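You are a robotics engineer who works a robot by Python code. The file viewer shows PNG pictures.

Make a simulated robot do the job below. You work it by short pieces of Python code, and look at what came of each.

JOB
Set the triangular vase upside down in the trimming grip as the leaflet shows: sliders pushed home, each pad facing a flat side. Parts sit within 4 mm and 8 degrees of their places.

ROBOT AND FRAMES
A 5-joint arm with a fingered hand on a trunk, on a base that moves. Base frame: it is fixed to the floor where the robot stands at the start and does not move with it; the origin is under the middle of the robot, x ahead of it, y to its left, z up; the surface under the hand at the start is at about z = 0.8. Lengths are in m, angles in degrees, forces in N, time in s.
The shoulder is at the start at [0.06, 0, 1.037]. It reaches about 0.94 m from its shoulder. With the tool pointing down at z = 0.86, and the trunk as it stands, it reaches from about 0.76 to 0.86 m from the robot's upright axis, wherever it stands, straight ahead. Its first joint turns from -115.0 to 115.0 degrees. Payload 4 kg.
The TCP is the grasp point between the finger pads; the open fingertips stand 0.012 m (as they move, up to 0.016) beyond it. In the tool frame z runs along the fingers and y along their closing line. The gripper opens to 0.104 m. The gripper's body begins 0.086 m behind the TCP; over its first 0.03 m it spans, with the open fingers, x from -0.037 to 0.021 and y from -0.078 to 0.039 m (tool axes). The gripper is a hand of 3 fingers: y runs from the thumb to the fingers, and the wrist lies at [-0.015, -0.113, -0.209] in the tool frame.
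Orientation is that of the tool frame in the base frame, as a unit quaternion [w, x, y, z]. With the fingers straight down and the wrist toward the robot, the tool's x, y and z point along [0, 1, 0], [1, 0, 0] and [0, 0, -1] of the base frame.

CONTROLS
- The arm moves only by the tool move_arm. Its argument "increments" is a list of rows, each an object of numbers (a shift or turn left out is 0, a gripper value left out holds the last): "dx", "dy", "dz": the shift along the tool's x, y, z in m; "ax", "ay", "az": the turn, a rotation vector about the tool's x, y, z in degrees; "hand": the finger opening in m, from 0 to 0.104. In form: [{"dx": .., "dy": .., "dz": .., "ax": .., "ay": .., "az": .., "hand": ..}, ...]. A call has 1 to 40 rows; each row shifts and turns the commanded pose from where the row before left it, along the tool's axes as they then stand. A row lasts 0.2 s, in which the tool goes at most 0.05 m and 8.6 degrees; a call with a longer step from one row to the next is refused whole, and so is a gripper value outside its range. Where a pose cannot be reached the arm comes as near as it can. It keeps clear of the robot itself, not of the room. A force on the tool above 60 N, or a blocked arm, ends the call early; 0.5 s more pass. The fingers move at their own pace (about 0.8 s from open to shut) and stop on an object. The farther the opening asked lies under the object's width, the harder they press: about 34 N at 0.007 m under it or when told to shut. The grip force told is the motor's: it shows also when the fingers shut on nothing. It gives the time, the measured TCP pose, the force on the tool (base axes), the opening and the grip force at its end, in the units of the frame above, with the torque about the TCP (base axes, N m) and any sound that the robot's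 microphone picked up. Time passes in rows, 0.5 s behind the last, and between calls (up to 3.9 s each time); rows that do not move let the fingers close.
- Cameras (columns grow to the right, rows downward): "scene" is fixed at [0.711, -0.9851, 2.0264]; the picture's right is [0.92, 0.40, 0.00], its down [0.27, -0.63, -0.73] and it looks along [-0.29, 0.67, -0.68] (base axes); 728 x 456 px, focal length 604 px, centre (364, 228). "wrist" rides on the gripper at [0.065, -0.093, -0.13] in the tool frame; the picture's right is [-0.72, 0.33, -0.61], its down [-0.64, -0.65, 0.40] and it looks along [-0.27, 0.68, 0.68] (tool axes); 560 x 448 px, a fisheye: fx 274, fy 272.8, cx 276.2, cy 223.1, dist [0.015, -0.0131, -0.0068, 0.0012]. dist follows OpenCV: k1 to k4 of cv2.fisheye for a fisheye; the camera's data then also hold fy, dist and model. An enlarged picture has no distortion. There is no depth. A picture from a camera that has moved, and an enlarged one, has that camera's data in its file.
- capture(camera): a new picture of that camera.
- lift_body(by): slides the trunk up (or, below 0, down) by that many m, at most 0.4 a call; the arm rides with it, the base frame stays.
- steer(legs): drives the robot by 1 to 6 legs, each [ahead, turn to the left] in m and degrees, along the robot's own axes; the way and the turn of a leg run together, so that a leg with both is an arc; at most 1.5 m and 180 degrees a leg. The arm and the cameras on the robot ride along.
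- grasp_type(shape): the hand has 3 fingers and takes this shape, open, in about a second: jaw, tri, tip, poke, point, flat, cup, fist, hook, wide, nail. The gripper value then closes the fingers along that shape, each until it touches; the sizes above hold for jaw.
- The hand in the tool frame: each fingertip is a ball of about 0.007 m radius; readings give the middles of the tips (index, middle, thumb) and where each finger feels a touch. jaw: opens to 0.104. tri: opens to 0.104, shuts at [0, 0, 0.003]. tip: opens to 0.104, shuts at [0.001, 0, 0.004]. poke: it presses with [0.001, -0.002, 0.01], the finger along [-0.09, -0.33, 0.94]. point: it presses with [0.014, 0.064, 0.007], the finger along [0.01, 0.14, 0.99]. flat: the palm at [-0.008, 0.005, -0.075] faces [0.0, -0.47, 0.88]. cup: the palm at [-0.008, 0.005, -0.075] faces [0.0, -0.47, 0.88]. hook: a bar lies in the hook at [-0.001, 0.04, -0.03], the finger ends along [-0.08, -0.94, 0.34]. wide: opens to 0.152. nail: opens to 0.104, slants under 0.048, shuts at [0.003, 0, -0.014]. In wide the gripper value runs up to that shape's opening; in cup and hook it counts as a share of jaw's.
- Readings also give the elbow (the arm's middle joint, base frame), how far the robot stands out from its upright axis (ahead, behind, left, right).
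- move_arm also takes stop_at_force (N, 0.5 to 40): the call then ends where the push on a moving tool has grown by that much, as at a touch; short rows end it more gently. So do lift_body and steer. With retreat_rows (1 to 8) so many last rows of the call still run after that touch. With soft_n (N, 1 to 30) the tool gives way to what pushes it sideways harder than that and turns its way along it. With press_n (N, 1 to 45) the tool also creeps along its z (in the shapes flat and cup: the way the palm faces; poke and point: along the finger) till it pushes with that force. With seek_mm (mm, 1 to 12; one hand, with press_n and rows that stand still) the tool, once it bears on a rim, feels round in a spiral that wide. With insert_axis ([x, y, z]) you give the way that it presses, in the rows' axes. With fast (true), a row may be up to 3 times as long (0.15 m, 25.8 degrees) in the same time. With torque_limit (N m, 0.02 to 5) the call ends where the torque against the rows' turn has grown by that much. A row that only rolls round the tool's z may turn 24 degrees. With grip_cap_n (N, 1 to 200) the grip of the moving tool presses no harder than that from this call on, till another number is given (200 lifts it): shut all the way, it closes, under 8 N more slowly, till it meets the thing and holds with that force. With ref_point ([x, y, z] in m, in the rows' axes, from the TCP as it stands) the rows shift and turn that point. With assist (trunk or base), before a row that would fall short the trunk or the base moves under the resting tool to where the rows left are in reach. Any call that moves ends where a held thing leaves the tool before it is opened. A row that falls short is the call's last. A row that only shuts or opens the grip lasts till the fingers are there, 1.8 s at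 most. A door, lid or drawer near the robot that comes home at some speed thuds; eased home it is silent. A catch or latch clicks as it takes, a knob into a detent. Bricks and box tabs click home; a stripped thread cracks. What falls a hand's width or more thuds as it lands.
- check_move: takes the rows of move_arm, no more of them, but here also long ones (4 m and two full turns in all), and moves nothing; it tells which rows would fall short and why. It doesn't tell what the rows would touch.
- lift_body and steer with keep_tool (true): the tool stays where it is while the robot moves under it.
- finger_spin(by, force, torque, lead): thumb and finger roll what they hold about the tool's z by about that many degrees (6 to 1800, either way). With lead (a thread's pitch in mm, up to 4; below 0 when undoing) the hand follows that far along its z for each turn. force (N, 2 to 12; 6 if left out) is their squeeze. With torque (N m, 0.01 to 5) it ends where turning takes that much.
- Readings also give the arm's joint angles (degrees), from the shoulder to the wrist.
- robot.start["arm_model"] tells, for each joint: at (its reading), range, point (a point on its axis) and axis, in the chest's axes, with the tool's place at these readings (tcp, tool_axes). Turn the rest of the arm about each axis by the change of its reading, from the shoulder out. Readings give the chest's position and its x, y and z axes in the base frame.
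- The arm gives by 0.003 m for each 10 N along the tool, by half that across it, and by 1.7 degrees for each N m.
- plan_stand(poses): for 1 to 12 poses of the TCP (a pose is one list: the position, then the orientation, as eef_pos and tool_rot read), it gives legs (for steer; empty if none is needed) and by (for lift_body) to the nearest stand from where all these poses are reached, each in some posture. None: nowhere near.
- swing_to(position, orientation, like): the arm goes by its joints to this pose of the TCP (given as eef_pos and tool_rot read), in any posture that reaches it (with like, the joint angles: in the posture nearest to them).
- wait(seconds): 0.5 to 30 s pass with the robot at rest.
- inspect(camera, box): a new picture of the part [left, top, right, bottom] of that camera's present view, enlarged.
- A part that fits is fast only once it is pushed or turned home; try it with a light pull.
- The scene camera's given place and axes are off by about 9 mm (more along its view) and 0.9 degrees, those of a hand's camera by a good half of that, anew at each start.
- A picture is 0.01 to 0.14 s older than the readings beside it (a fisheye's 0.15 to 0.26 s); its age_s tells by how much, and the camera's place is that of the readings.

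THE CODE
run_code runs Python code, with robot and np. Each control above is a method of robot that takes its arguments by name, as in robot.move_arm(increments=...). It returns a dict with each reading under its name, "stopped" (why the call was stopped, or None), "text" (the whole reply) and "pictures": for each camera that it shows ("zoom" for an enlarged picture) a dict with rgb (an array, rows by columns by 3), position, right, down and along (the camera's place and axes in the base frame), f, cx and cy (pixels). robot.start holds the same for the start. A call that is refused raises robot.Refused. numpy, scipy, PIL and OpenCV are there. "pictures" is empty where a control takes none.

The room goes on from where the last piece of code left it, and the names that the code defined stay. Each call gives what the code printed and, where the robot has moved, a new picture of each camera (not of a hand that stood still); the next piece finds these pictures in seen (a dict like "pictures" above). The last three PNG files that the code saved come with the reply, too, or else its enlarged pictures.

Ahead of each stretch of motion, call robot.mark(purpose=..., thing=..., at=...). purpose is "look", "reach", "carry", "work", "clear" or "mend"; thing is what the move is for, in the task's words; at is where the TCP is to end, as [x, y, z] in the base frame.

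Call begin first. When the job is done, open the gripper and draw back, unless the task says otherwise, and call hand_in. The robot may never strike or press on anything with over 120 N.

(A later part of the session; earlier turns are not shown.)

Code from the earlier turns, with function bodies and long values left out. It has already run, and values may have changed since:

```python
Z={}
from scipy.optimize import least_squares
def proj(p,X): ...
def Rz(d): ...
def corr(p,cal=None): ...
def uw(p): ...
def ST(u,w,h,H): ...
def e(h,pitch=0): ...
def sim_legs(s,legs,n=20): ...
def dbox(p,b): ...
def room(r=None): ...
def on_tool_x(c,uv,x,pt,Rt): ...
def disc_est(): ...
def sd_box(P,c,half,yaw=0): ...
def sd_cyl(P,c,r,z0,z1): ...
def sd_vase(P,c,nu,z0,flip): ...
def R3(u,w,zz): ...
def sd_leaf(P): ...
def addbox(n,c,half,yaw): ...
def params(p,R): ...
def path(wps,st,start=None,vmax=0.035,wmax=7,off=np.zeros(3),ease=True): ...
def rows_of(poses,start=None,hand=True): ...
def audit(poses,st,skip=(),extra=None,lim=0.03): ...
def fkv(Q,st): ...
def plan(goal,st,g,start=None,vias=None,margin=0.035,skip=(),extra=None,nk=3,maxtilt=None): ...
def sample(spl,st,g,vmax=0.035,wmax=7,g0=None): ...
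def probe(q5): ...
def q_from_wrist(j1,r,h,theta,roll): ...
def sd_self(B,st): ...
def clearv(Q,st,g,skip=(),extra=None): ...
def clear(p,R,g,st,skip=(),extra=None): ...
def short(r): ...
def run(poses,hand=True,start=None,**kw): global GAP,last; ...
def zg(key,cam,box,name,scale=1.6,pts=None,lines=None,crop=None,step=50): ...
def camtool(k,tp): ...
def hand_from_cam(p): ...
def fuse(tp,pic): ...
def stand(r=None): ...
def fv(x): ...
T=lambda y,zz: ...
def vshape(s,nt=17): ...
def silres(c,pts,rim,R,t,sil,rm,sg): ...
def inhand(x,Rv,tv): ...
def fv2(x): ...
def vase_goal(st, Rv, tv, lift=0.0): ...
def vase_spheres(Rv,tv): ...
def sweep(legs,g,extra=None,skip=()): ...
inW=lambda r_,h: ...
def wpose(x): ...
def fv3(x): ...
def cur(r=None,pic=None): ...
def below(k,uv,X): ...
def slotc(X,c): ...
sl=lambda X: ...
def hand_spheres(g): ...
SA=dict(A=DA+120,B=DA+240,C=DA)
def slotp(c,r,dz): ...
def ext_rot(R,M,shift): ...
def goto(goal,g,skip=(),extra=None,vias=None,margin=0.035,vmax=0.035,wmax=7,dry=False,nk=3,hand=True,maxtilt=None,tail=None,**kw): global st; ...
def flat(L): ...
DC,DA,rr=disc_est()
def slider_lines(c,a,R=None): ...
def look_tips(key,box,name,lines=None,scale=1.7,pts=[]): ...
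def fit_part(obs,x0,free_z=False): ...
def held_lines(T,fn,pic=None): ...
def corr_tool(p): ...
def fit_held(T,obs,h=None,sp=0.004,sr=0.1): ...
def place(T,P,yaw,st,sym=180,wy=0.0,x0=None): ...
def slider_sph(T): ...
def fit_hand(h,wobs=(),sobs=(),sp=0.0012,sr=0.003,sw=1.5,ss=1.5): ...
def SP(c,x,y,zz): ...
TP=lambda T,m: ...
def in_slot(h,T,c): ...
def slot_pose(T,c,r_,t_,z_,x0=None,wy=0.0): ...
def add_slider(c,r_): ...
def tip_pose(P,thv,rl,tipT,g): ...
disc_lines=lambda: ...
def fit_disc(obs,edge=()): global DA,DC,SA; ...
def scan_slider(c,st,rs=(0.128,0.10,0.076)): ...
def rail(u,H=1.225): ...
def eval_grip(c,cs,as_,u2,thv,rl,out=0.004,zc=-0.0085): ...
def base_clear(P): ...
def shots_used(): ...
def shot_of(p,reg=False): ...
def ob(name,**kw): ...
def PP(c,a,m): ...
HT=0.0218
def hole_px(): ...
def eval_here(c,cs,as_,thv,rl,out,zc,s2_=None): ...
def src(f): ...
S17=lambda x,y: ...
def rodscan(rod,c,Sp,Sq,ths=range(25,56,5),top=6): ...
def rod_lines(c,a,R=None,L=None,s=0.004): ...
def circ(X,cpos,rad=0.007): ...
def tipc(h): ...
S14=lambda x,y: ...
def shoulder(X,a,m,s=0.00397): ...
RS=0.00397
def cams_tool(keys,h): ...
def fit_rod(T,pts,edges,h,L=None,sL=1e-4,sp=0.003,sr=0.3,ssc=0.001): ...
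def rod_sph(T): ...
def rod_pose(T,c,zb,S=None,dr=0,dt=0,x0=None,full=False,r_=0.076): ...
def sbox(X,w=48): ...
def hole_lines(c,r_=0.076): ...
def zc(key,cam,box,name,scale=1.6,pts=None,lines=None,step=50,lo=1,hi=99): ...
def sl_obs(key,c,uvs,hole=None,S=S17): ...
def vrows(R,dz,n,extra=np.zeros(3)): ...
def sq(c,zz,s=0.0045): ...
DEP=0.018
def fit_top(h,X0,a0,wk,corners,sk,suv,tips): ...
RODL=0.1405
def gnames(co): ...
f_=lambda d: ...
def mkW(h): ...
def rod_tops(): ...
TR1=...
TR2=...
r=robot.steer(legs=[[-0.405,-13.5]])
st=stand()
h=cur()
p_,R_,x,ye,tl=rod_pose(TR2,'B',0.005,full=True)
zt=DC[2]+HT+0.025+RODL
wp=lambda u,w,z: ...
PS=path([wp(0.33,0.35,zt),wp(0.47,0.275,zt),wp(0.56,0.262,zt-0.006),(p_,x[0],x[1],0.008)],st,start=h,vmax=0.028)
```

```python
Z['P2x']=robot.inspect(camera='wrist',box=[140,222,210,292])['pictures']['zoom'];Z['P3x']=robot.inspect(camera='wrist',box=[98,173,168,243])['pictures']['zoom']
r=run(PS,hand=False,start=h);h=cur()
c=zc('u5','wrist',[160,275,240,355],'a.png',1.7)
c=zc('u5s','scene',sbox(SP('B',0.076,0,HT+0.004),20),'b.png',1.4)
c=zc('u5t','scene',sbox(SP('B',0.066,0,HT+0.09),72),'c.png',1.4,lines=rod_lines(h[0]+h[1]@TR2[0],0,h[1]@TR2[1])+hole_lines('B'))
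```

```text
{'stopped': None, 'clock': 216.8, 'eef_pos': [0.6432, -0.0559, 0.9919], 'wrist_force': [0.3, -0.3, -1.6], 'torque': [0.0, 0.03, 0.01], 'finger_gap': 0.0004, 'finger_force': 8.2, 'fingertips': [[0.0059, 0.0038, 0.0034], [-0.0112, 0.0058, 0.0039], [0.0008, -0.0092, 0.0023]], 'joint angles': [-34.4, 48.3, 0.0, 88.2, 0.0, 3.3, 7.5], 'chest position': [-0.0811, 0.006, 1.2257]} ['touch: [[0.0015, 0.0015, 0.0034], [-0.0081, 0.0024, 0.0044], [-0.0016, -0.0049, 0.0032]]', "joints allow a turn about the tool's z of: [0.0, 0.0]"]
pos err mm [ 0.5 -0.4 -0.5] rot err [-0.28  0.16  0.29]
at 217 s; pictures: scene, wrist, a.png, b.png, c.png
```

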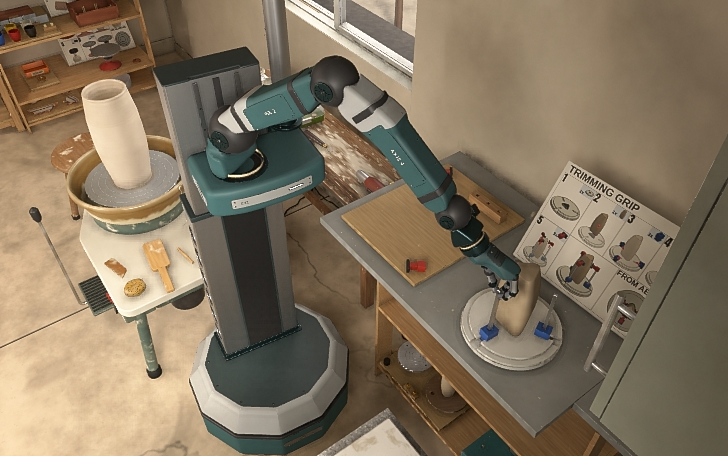

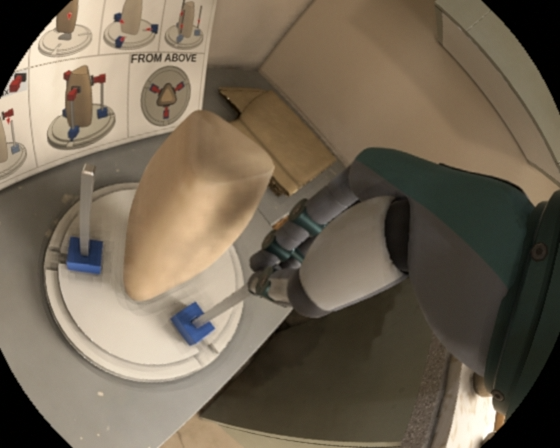

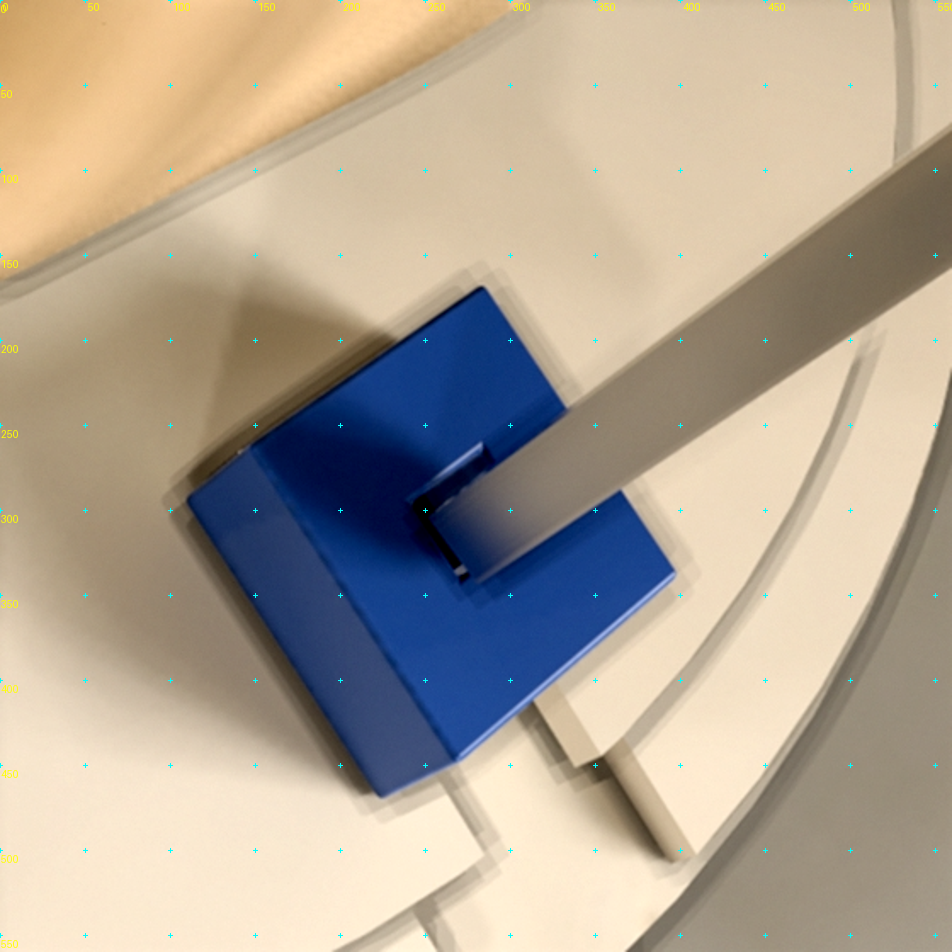

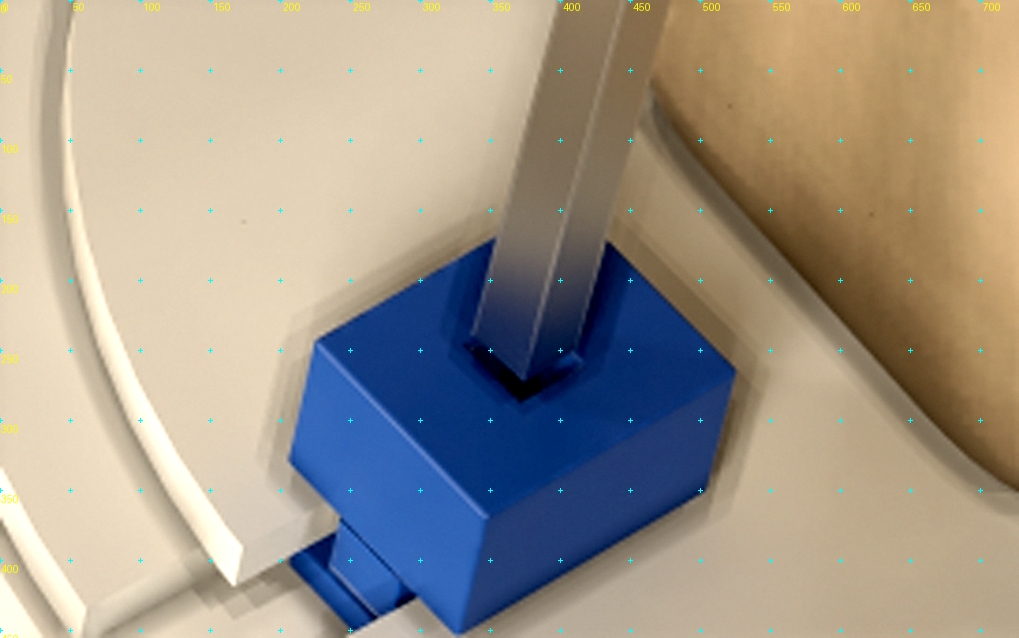

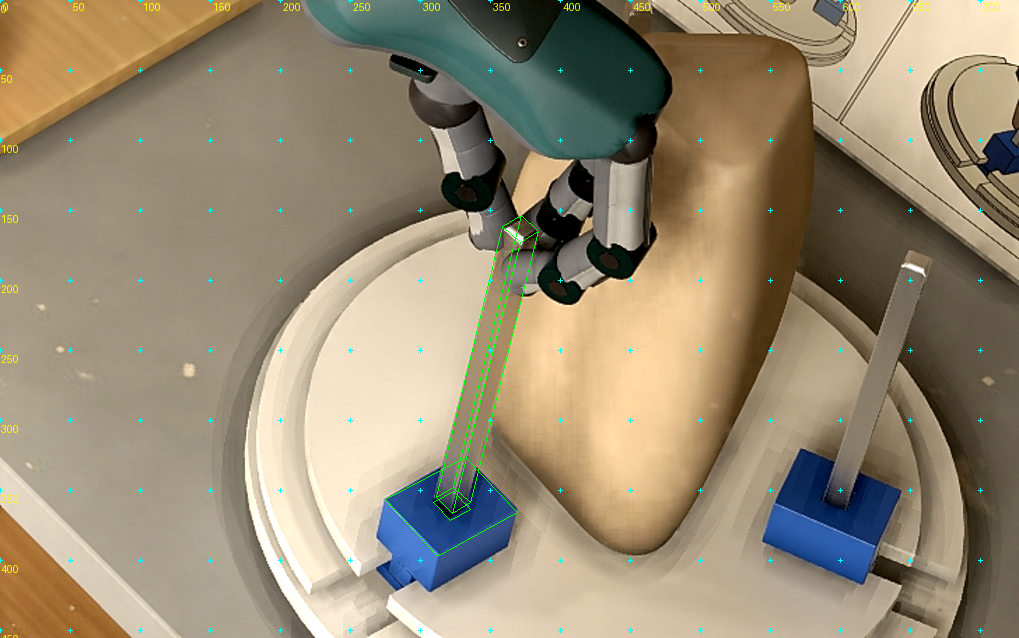

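```python
def rel_fit(c,obs,hs=0.00485):
    """obs: (key,S,hole pts [(m,uv)], rod pts [(m,uv)]) ; m=(sr,st)"""
    def f(x):
        o=[]
        for k,S,hp,rp in obs:
            C=corr(Z[k]);P=lambda r_,t_,z_:proj(C,SP(c,0.076+r_,t_,HT+z_)[None])[0]
            off=np.mean([np.array(S(*uv))-P(m[0]*hs,m[1]*hs,0) for m,uv in hp],0)
            for m,uv in rp:
                v=Rz(x[3])[:2,:2]@(np.array(m)*RS);o+=list(P(x[0]+v[0],x[1]+v[1],x[2]+0.0011)+off-S(*uv))
        return np.array(o)
    s=least_squares(f,[0,0,0.005,0],x_scale=[.001,.001,.001,1]);print('foot r,t,z mm',(s.x[:3]*1000).round(2),'yaw',s.x[3].round(1),f(s.x).round(1));return s.x
xo=rel_fit('B',[('u5',S17,[((-1,-1),(405,502)),((1,-1),(461,585)),((-1,1),(484,441))],[((-1,-1),(431,517)),((1,-1),(479,583))]),
 ('u5s',S14,[((1,-1),(464,345)),((1,1),(523,402)),((-1,1),(585,365))],[((1,-1),(472,333)),((1,1),(526,378)),((-1,1),(581,349))])])
```

```text
foot r,t,z mm [ 0.87 -0.21  1.76] yaw 7.2 [-0.9 -3.4  0.9 -4.3 -1.9  1.2 -1.3  2.8 -4.2 -3.1]
at 217 s; pictures: none, as the robot has not moved
```

```python
print(Z['u5'].get('age_s'),Z['u5s'].get('age_s'))
c=zc('u6','wrist',[160,275,240,355],'a.png',1.7)
c=zc('u6s','scene',sbox(SP('B',0.076,0,HT+0.004),20),'b.png',1.4)
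print(Z['u6'].get('age_s'))
```

```text
0.176 0.099
0.176
at 217 s; pictures: a.png, b.png
```

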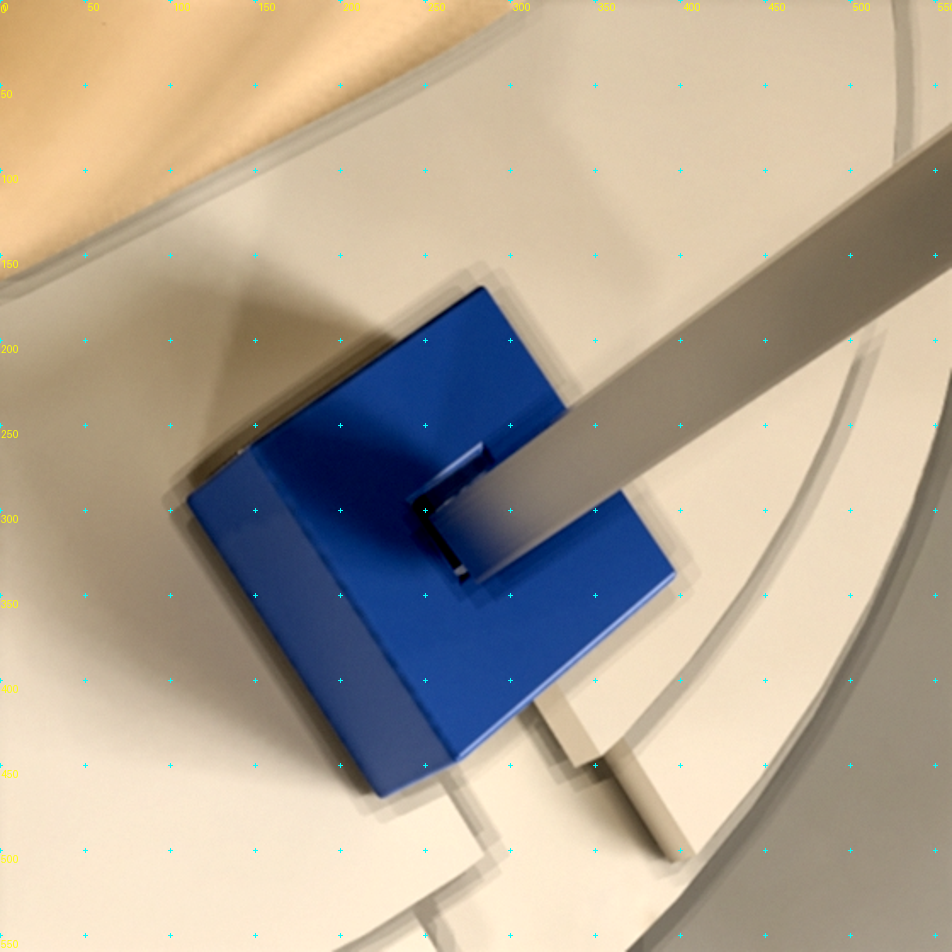

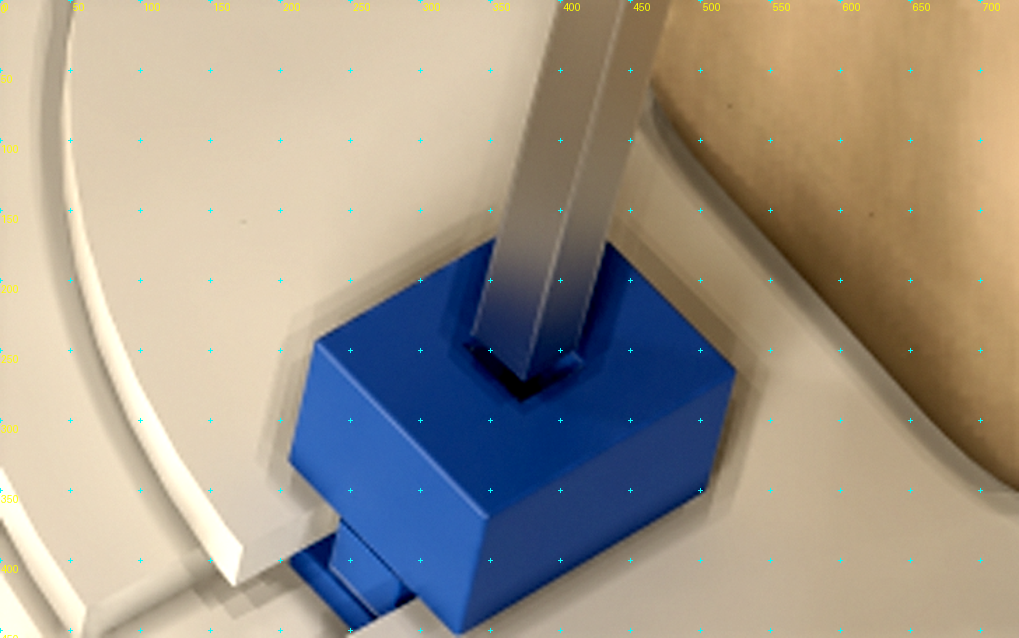

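```python
r=robot.wait(seconds=0.5);last=r;short(r)
c=zc('u6','wrist',[160,275,240,355],'a.png',1.7)
c=zc('u6s','scene',sbox(SP('B',0.076,0,HT+0.004),20),'b.png',1.4)
```

```text
{'stopped': None, 'clock': 217.3, 'eef_pos': [0.6429, -0.056, 0.9923], 'wrist_force': [-0.7, -0.5, -1.2], 'torque': [0.01, 0.01, 0.01], 'finger_gap': 0.0004, 'finger_force': 8.6, 'fingertips': [[0.0059, 0.0038, 0.0034], [-0.0112, 0.0058, 0.0039], [0.0008, -0.0092, 0.0023]], 'joint angles': [-34.4, 48.2, 0.0, 88.3, 0.0, 3.1, 7.5], 'chest position': [-0.0812, 0.006, 1.2257]} ['mean force: [-0.16, -0.12, -0.61]', 'touch: [[0.0013, 0.0009, 0.0026], [-0.0085, 0.0028, 0.004], [-0.0018, -0.0037, 0.0024]]']
at 217 s; pictures: scene, wrist, a.png, b.png
```

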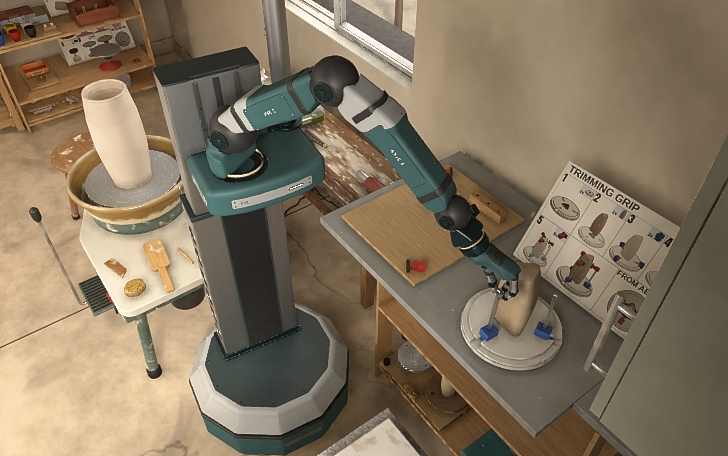

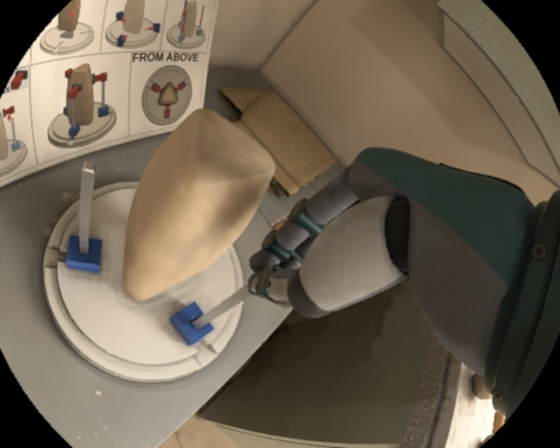

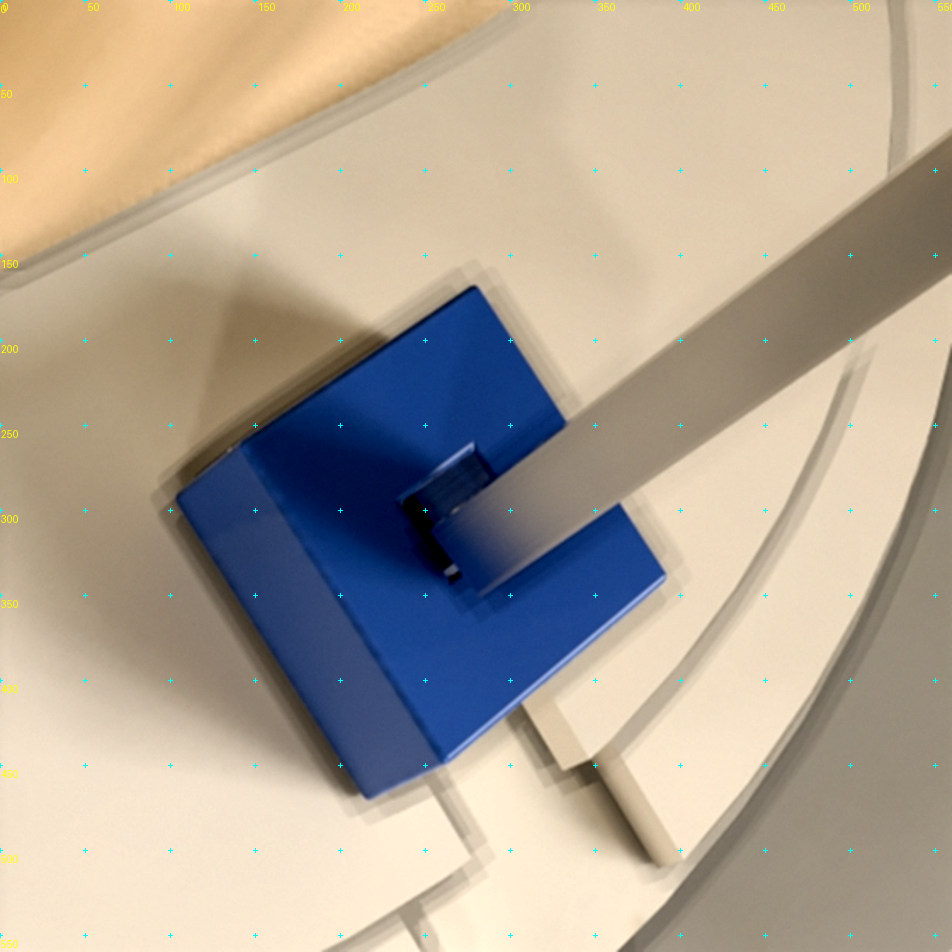

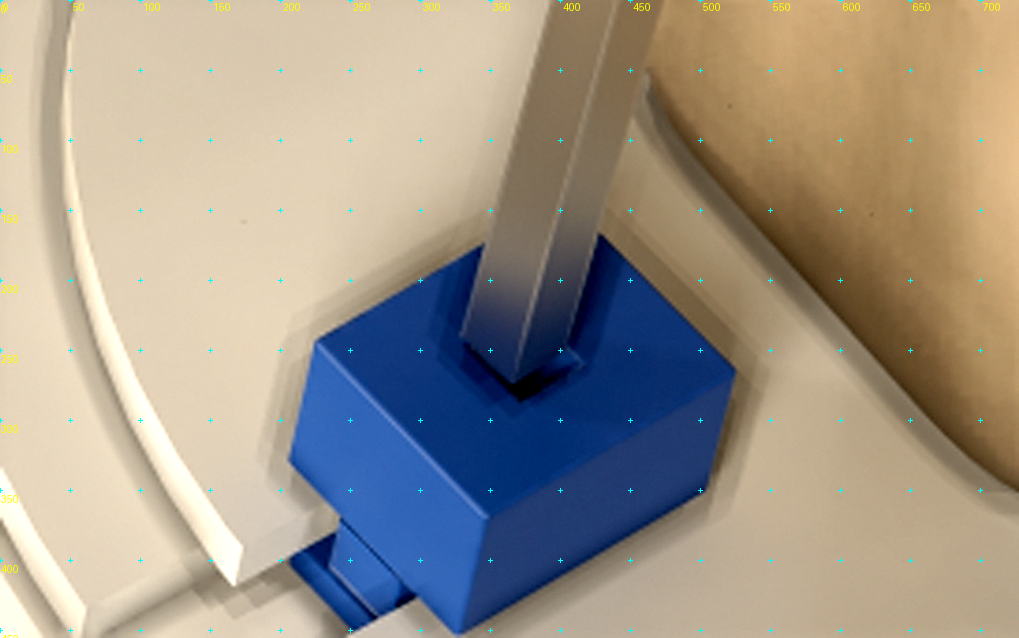

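```python
for k,s_ in(('u6',1.7),('u6s',1.4)):
    C=corr(Z[k]);P0=proj(C,SP('B',0.076,0,HT)[None])[0]
    print(k,(P0*s_).round(),[((proj(C,SP('B',0.076+a,b,HT+d)[None])[0]-P0)*s_).round(1) for a,b,d in np.eye(3)*0.001])
xo=rel_fit('B',[('u6',S17,[((-1,-1),(396,499)),((1,-1),(452,584)),((-1,1),(475,441))],[((-1,-1),(432,528)),((1,-1),(480,596))]),
 ('u6s',S14,[((1,-1),(464,345)),((1,1),(523,402)),((-1,1),(585,365))],[((1,-1),(461,337)),((1,1),(515,384)),((-1,1),(566,349))])])
c=zc('u7','wrist',[180,305,215,340],'a.png',1.7,hi=70,lo=0.1)
c=zc('u7s','scene',sbox(SP('B',0.076,0,HT+0.002),8),'b.png',1.4,hi=80,lo=0.1)
```

```text
u6 [455. 493.] [array([5.3, 8.7]), array([ 8.4, -5.9]), array([ 3.7, -2.4])]
u6s [526. 360.] [array([-7.2,  3.9]), array([6. , 6.5]), array([ 1.4, -5.7])]
foot r,t,z mm [ 2.51 -0.32  2.2 ] yaw 8.1 [-1.2 -1.7  1.2 -4.4 -2.5  1.1 -1.4  0.9 -2.  -1.3]
at 217 s; pictures: a.png, b.png
```

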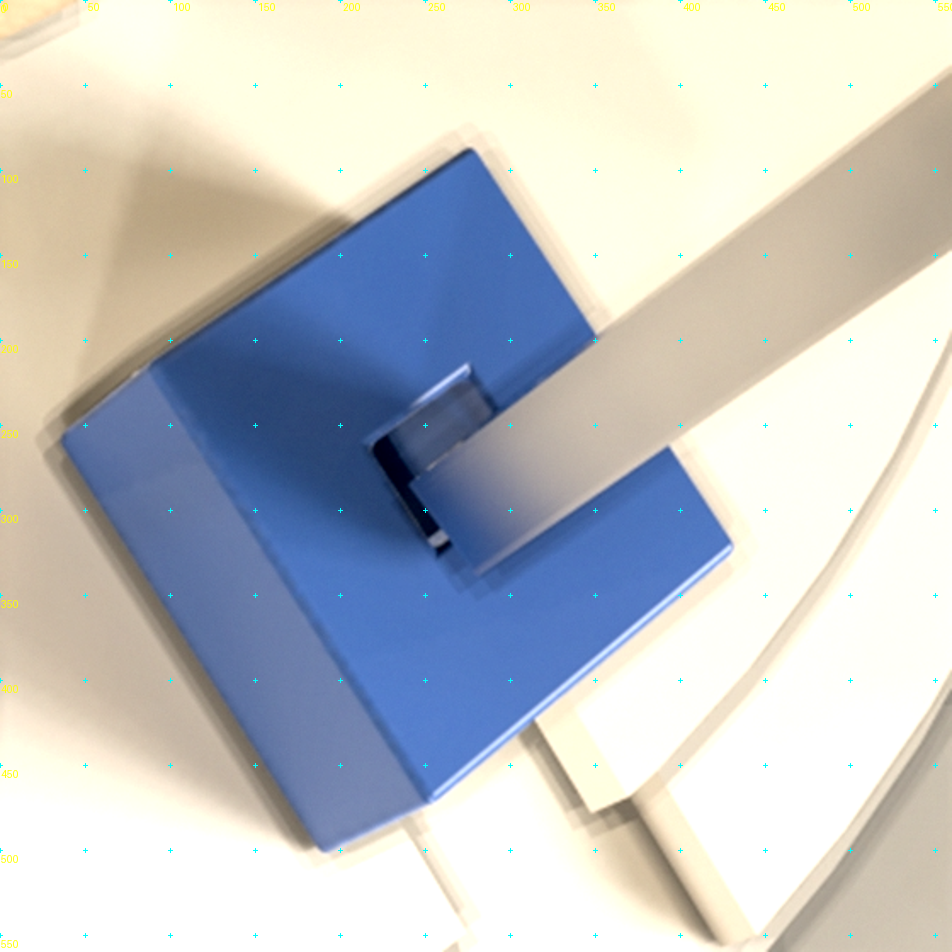

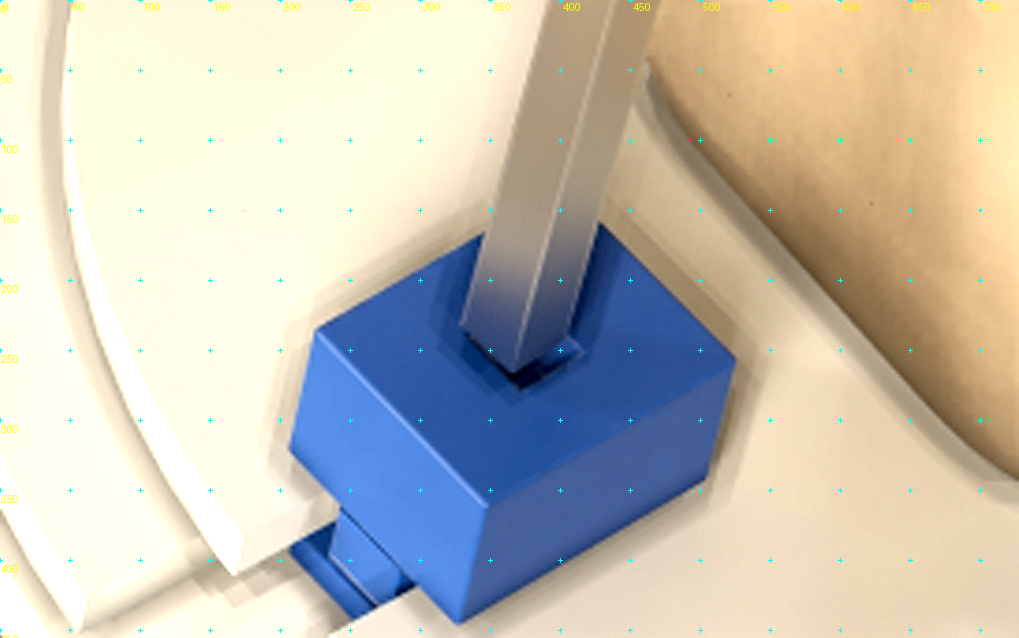

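```python
from scipy.ndimage import map_coordinates
def prof(im,a,b,n=400):
    t=np.linspace(0,1,n);xy=(np.array(a)[:,None]*(1-t)+np.array(b)[:,None]*t);im=im.astype(float)
    v=np.array([map_coordinates(im[...,k],[xy[1],xy[0]],order=1) for k in range(3)]);blue=(v[2]-v[0])/(v.sum(0)+1)>0.09
    i=np.where(np.diff(blue.astype(int))!=0)[0];return t[i]*np.linalg.norm(np.array(b)-a)
def sample_B():
    w=robot.inspect(camera='wrist',box=[160,275,240,355])['pictures']['zoom'];s_=robot.inspect(camera='scene',box=sbox(SP('B',0.076,0,HT+0.004),20))['pictures']['zoom']
    return (prof(w['rgb'],S17(430,255),S17(680,640))*1.7).round(1),(prof(s_['rgb'],S14(400,250),S14(700,322))*1.4).round(1)
print(sample_B())
for s_ in (0.6,0.7,0.65):
    r=robot.wait(seconds=s_);last=r;print(r['clock'],sample_B())
```

```text
(array([ 48.3, 217.4, 310.6, 401.5]), array([ 51.8,  78.9, 186.3, 291.5]))
217.9 (array([ 47.2, 212.8, 306. , 400.4]), array([ 51.8,  74.2, 180.2, 291.5]))
218.6 (array([ 47.2, 214. , 307.2, 400.4]), array([ 51.8,  72.7, 179.4, 291.5]))
219.3 (array([ 47.2, 214. , 307.2, 400.4]), array([ 51.8,  72.7, 179.4, 291.5]))
at 219 s; pictures: scene, wrist, 739_zoom.png, 741_zoom.png, 743_zoom.png
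```

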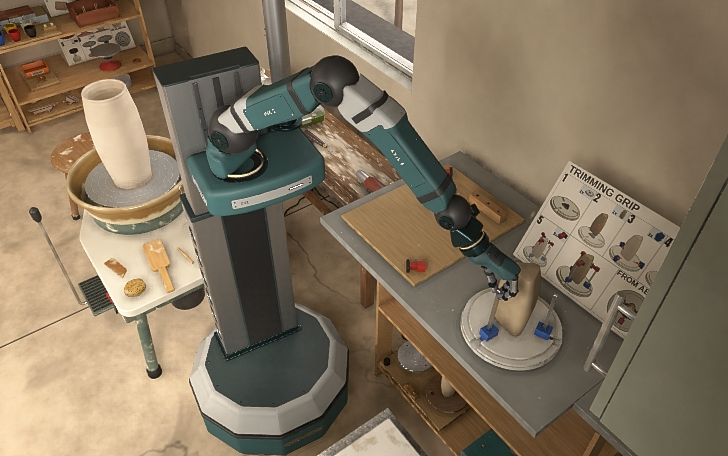

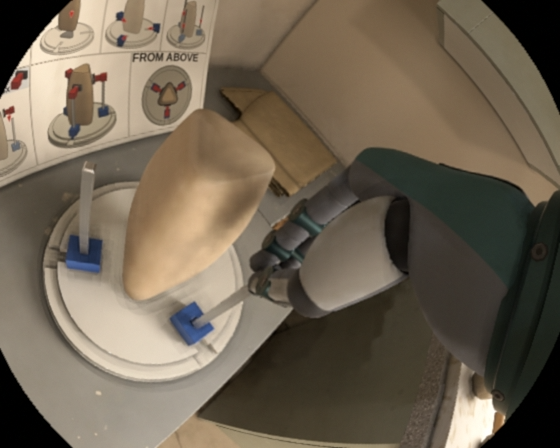

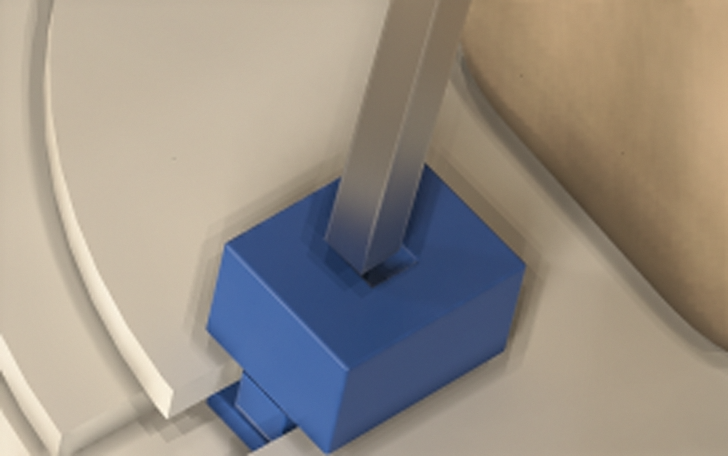

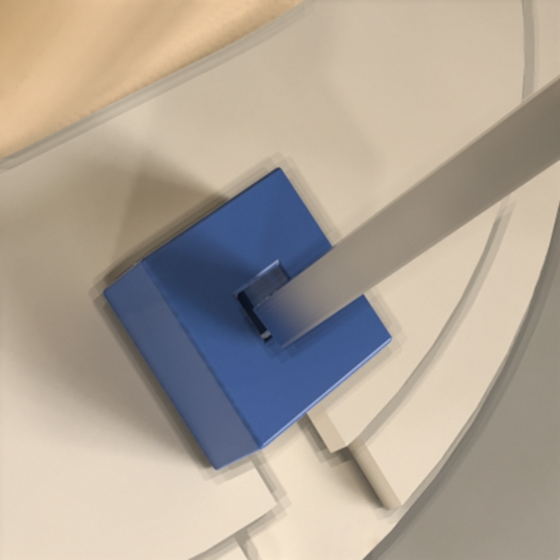

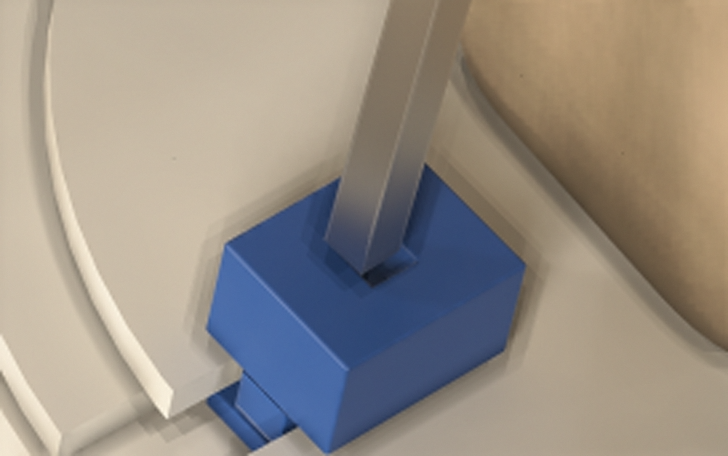

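```python
c=zc('u7','wrist',[180,305,215,340],'a.png',1.7,hi=70,lo=0.1)
c=zc('u7s','scene',sbox(SP('B',0.076,0,HT+0.002),8),'b.png',1.4,hi=80,lo=0.1)
```

```text
at 219 s; pictures: a.png, b.png
```

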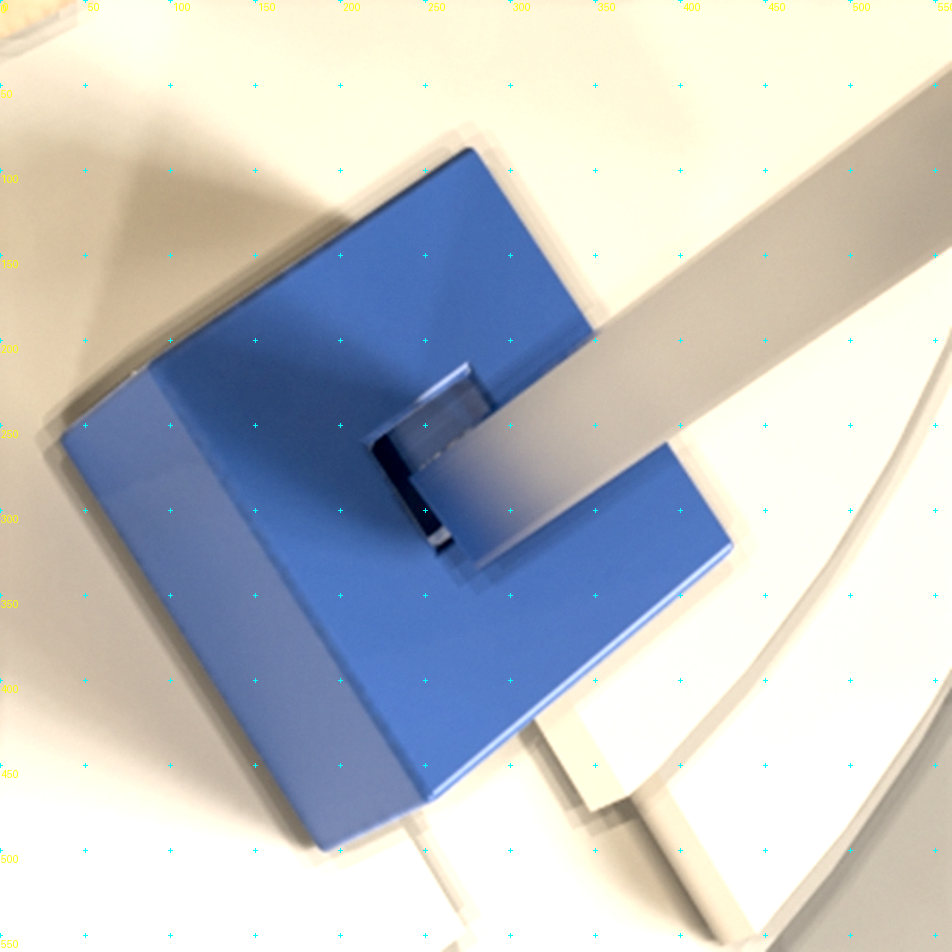

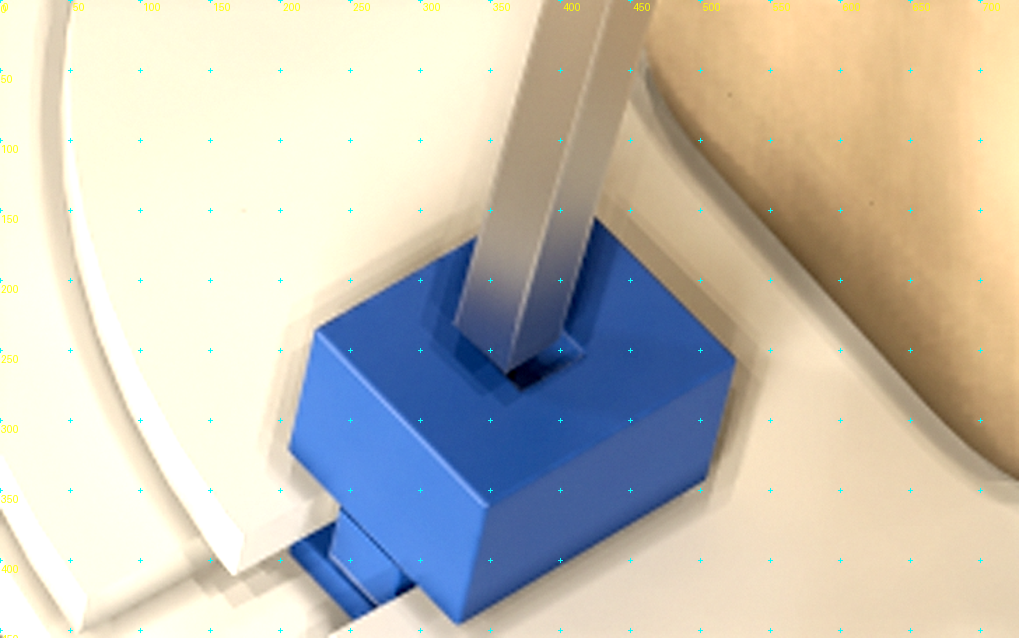

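```python
xo=rel_fit('B',[('u7',S17,[((-1,-1),(364,441)),((1,-1),(438,556)),((-1,1),(469,361))],[((-1,-1),(412,478)),((1,-1),(476,569))]),
 ('u7s',S14,[((1,1),(520,391)),((-1,1),(586,354))],[((1,-1),(454,321)),((1,1),(508,371)),((-1,1),(561,333))])])
h=cur()
TR3=fit_rod(TR2,[('u7',(-1,-1,'b'),S17(412,478)),('u7',(1,-1,'b'),S17(476,569)),('u7s',(-1,1,'b'),S14(561,333))][:2],[],h,sL=0.0003,sr=0.02,sp=0.0005) if False else None
print(slotc(h[0]+h[1]@TR2[0],'B'),slotc(h[0]+h[1]@TP(TR2,(0,0,-RODL)),'B'))
```

```text
foot r,t,z mm [ 2.72 -0.5   2.54] yaw 6.1 [-1.4 -0.9  1.4 -1.3 -0.7  0.7 -0.8 -0.7 -1.4  0.4]
[ 76.    1.  167.1] [76.3  1.5 26.6]
at 219 s; pictures: none, as the robot has not moved
```

```python
lat=-0.0028*e(SA['B'])+0.0005*e(SA['B']+90)
r=robot.move_arm(increments=vrows(h[1],0,3,lat)+[dict(dx=0)]*3);last=r;short(r)
c=zc('u7','wrist',[180,305,215,340],'a.png',1.7,hi=70,lo=0.1)
c=zc('u7s','scene',sbox(SP('B',0.076,0,HT+0.002),8),'b.png',1.4,hi=80,lo=0.1)
```

```text
{'stopped': None, 'clock': 221.2, 'eef_pos': [0.6448, -0.0529, 0.9922], 'wrist_force': [-0.1, -0.2, -0.4], 'torque': [-0.04, 0.02, -0.03], 'finger_gap': 0.0, 'finger_force': 8.0, 'fingertips': [[0.0057, 0.0031, 0.0036], [-0.0112, 0.0058, 0.0039], [-0.0005, -0.0095, 0.0035]], 'joint angles': [-34.7, 48.3, 0.0, 87.9, 0.0, 3.4, 7.7], 'chest position': [-0.0812, 0.006, 1.2257]} ['mean force: [-0.07, -0.03, -0.68]', 'touch: [[0.0002, 0.0011, 0.0031], [-0.0081, 0.0028, 0.0046], [-0.0022, -0.0037, 0.0029]]', "joints allow a turn about the tool's z of: [0.0, 0.0]"]
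at 221 s; pictures: scene, wrist, a.png, b.png
```

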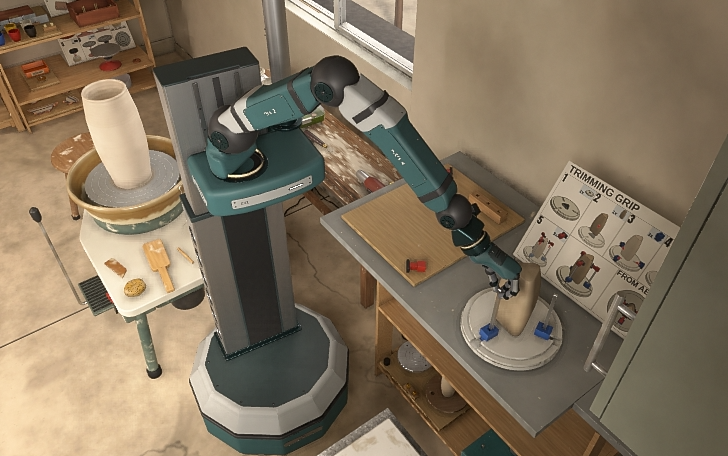

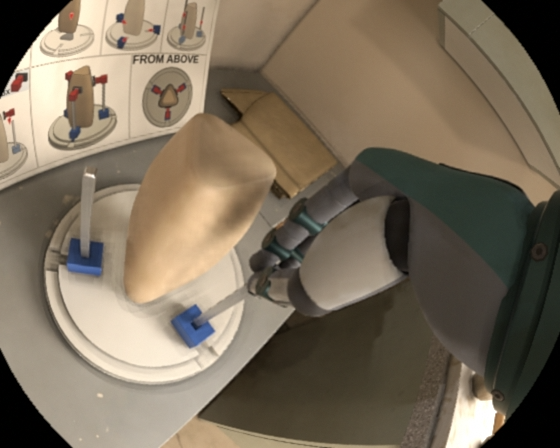

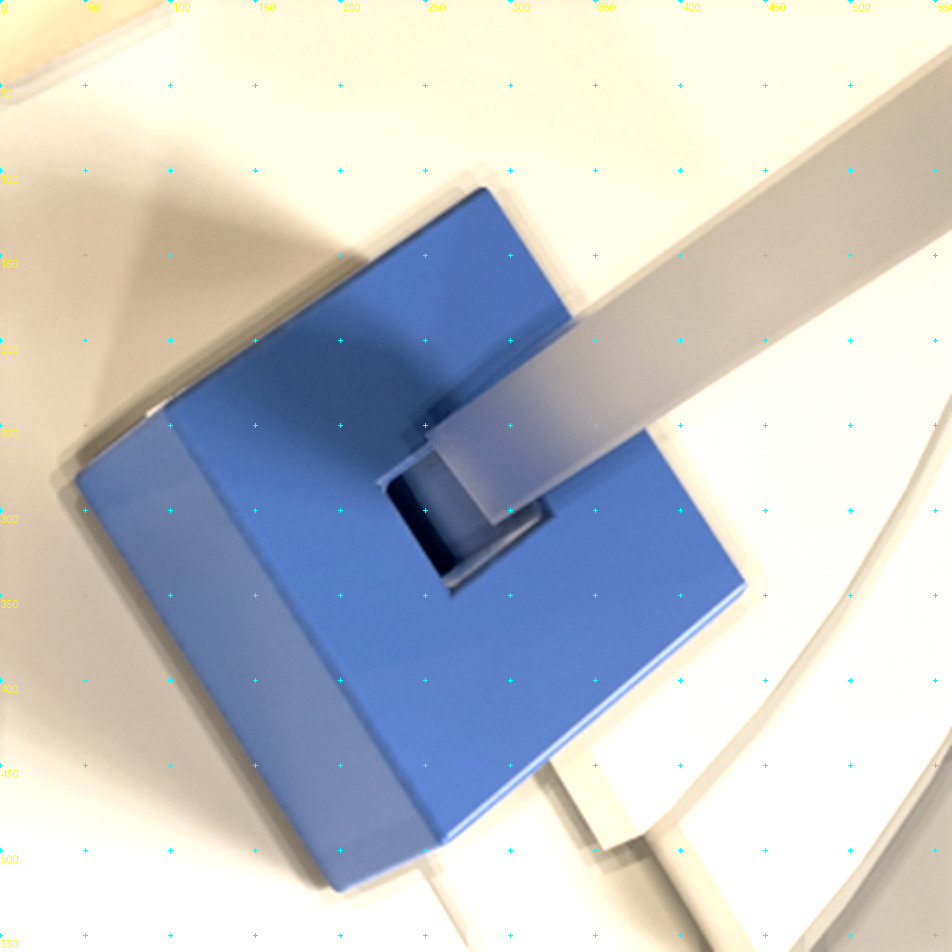

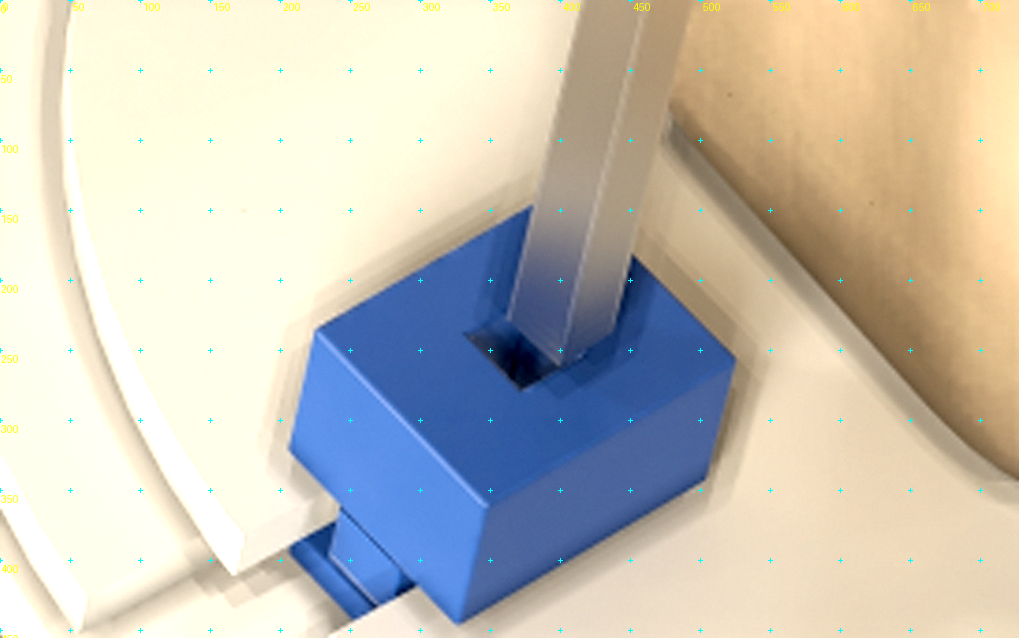

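```python
print(sample_B())
for s_ in (0.6,0.7):
    r=robot.wait(seconds=s_);last=r;print(r['clock'],sample_B(),r['finger_gap'],r['finger_force'],r['fingertips'])
c=zc('u7','wrist',[180,305,215,340],'a.png',1.7,hi=70,lo=0.1)
c=zc('u7s','scene',sbox(SP('B',0.076,0,HT+0.002),8),'b.png',1.4,hi=80,lo=0.1)
c=zc('u7t','scene',sbox(h[0],20),'c.png',1.4)
```

```text
(array([ 78.2, 199. , 288.8, 429.1]), array([ 51.8, 122.9, 129.9, 144.6, 147.7, 153.9, 228.9, 291.5]))
221.8 (array([ 84. , 200.2, 289.9, 437.2]), array([ 51.8, 176.3, 225.8, 291.5])) 0.0 8.4 [[0.0057, 0.0031, 0.0036], [-0.0112, 0.0058, 0.0039], [-0.0005, -0.0095, 0.0035]]
222.5 (array([ 84. , 199. , 288.8, 437.2]), array([ 51.8, 176.3, 225. , 291.5])) 0.0 9.1 [[0.0057, 0.0031, 0.0036], [-0.0112, 0.0058, 0.0039], [-0.0005, -0.0095, 0.0035]]
at 223 s; pictures: scene, wrist, a.png, b.png, c.png
```

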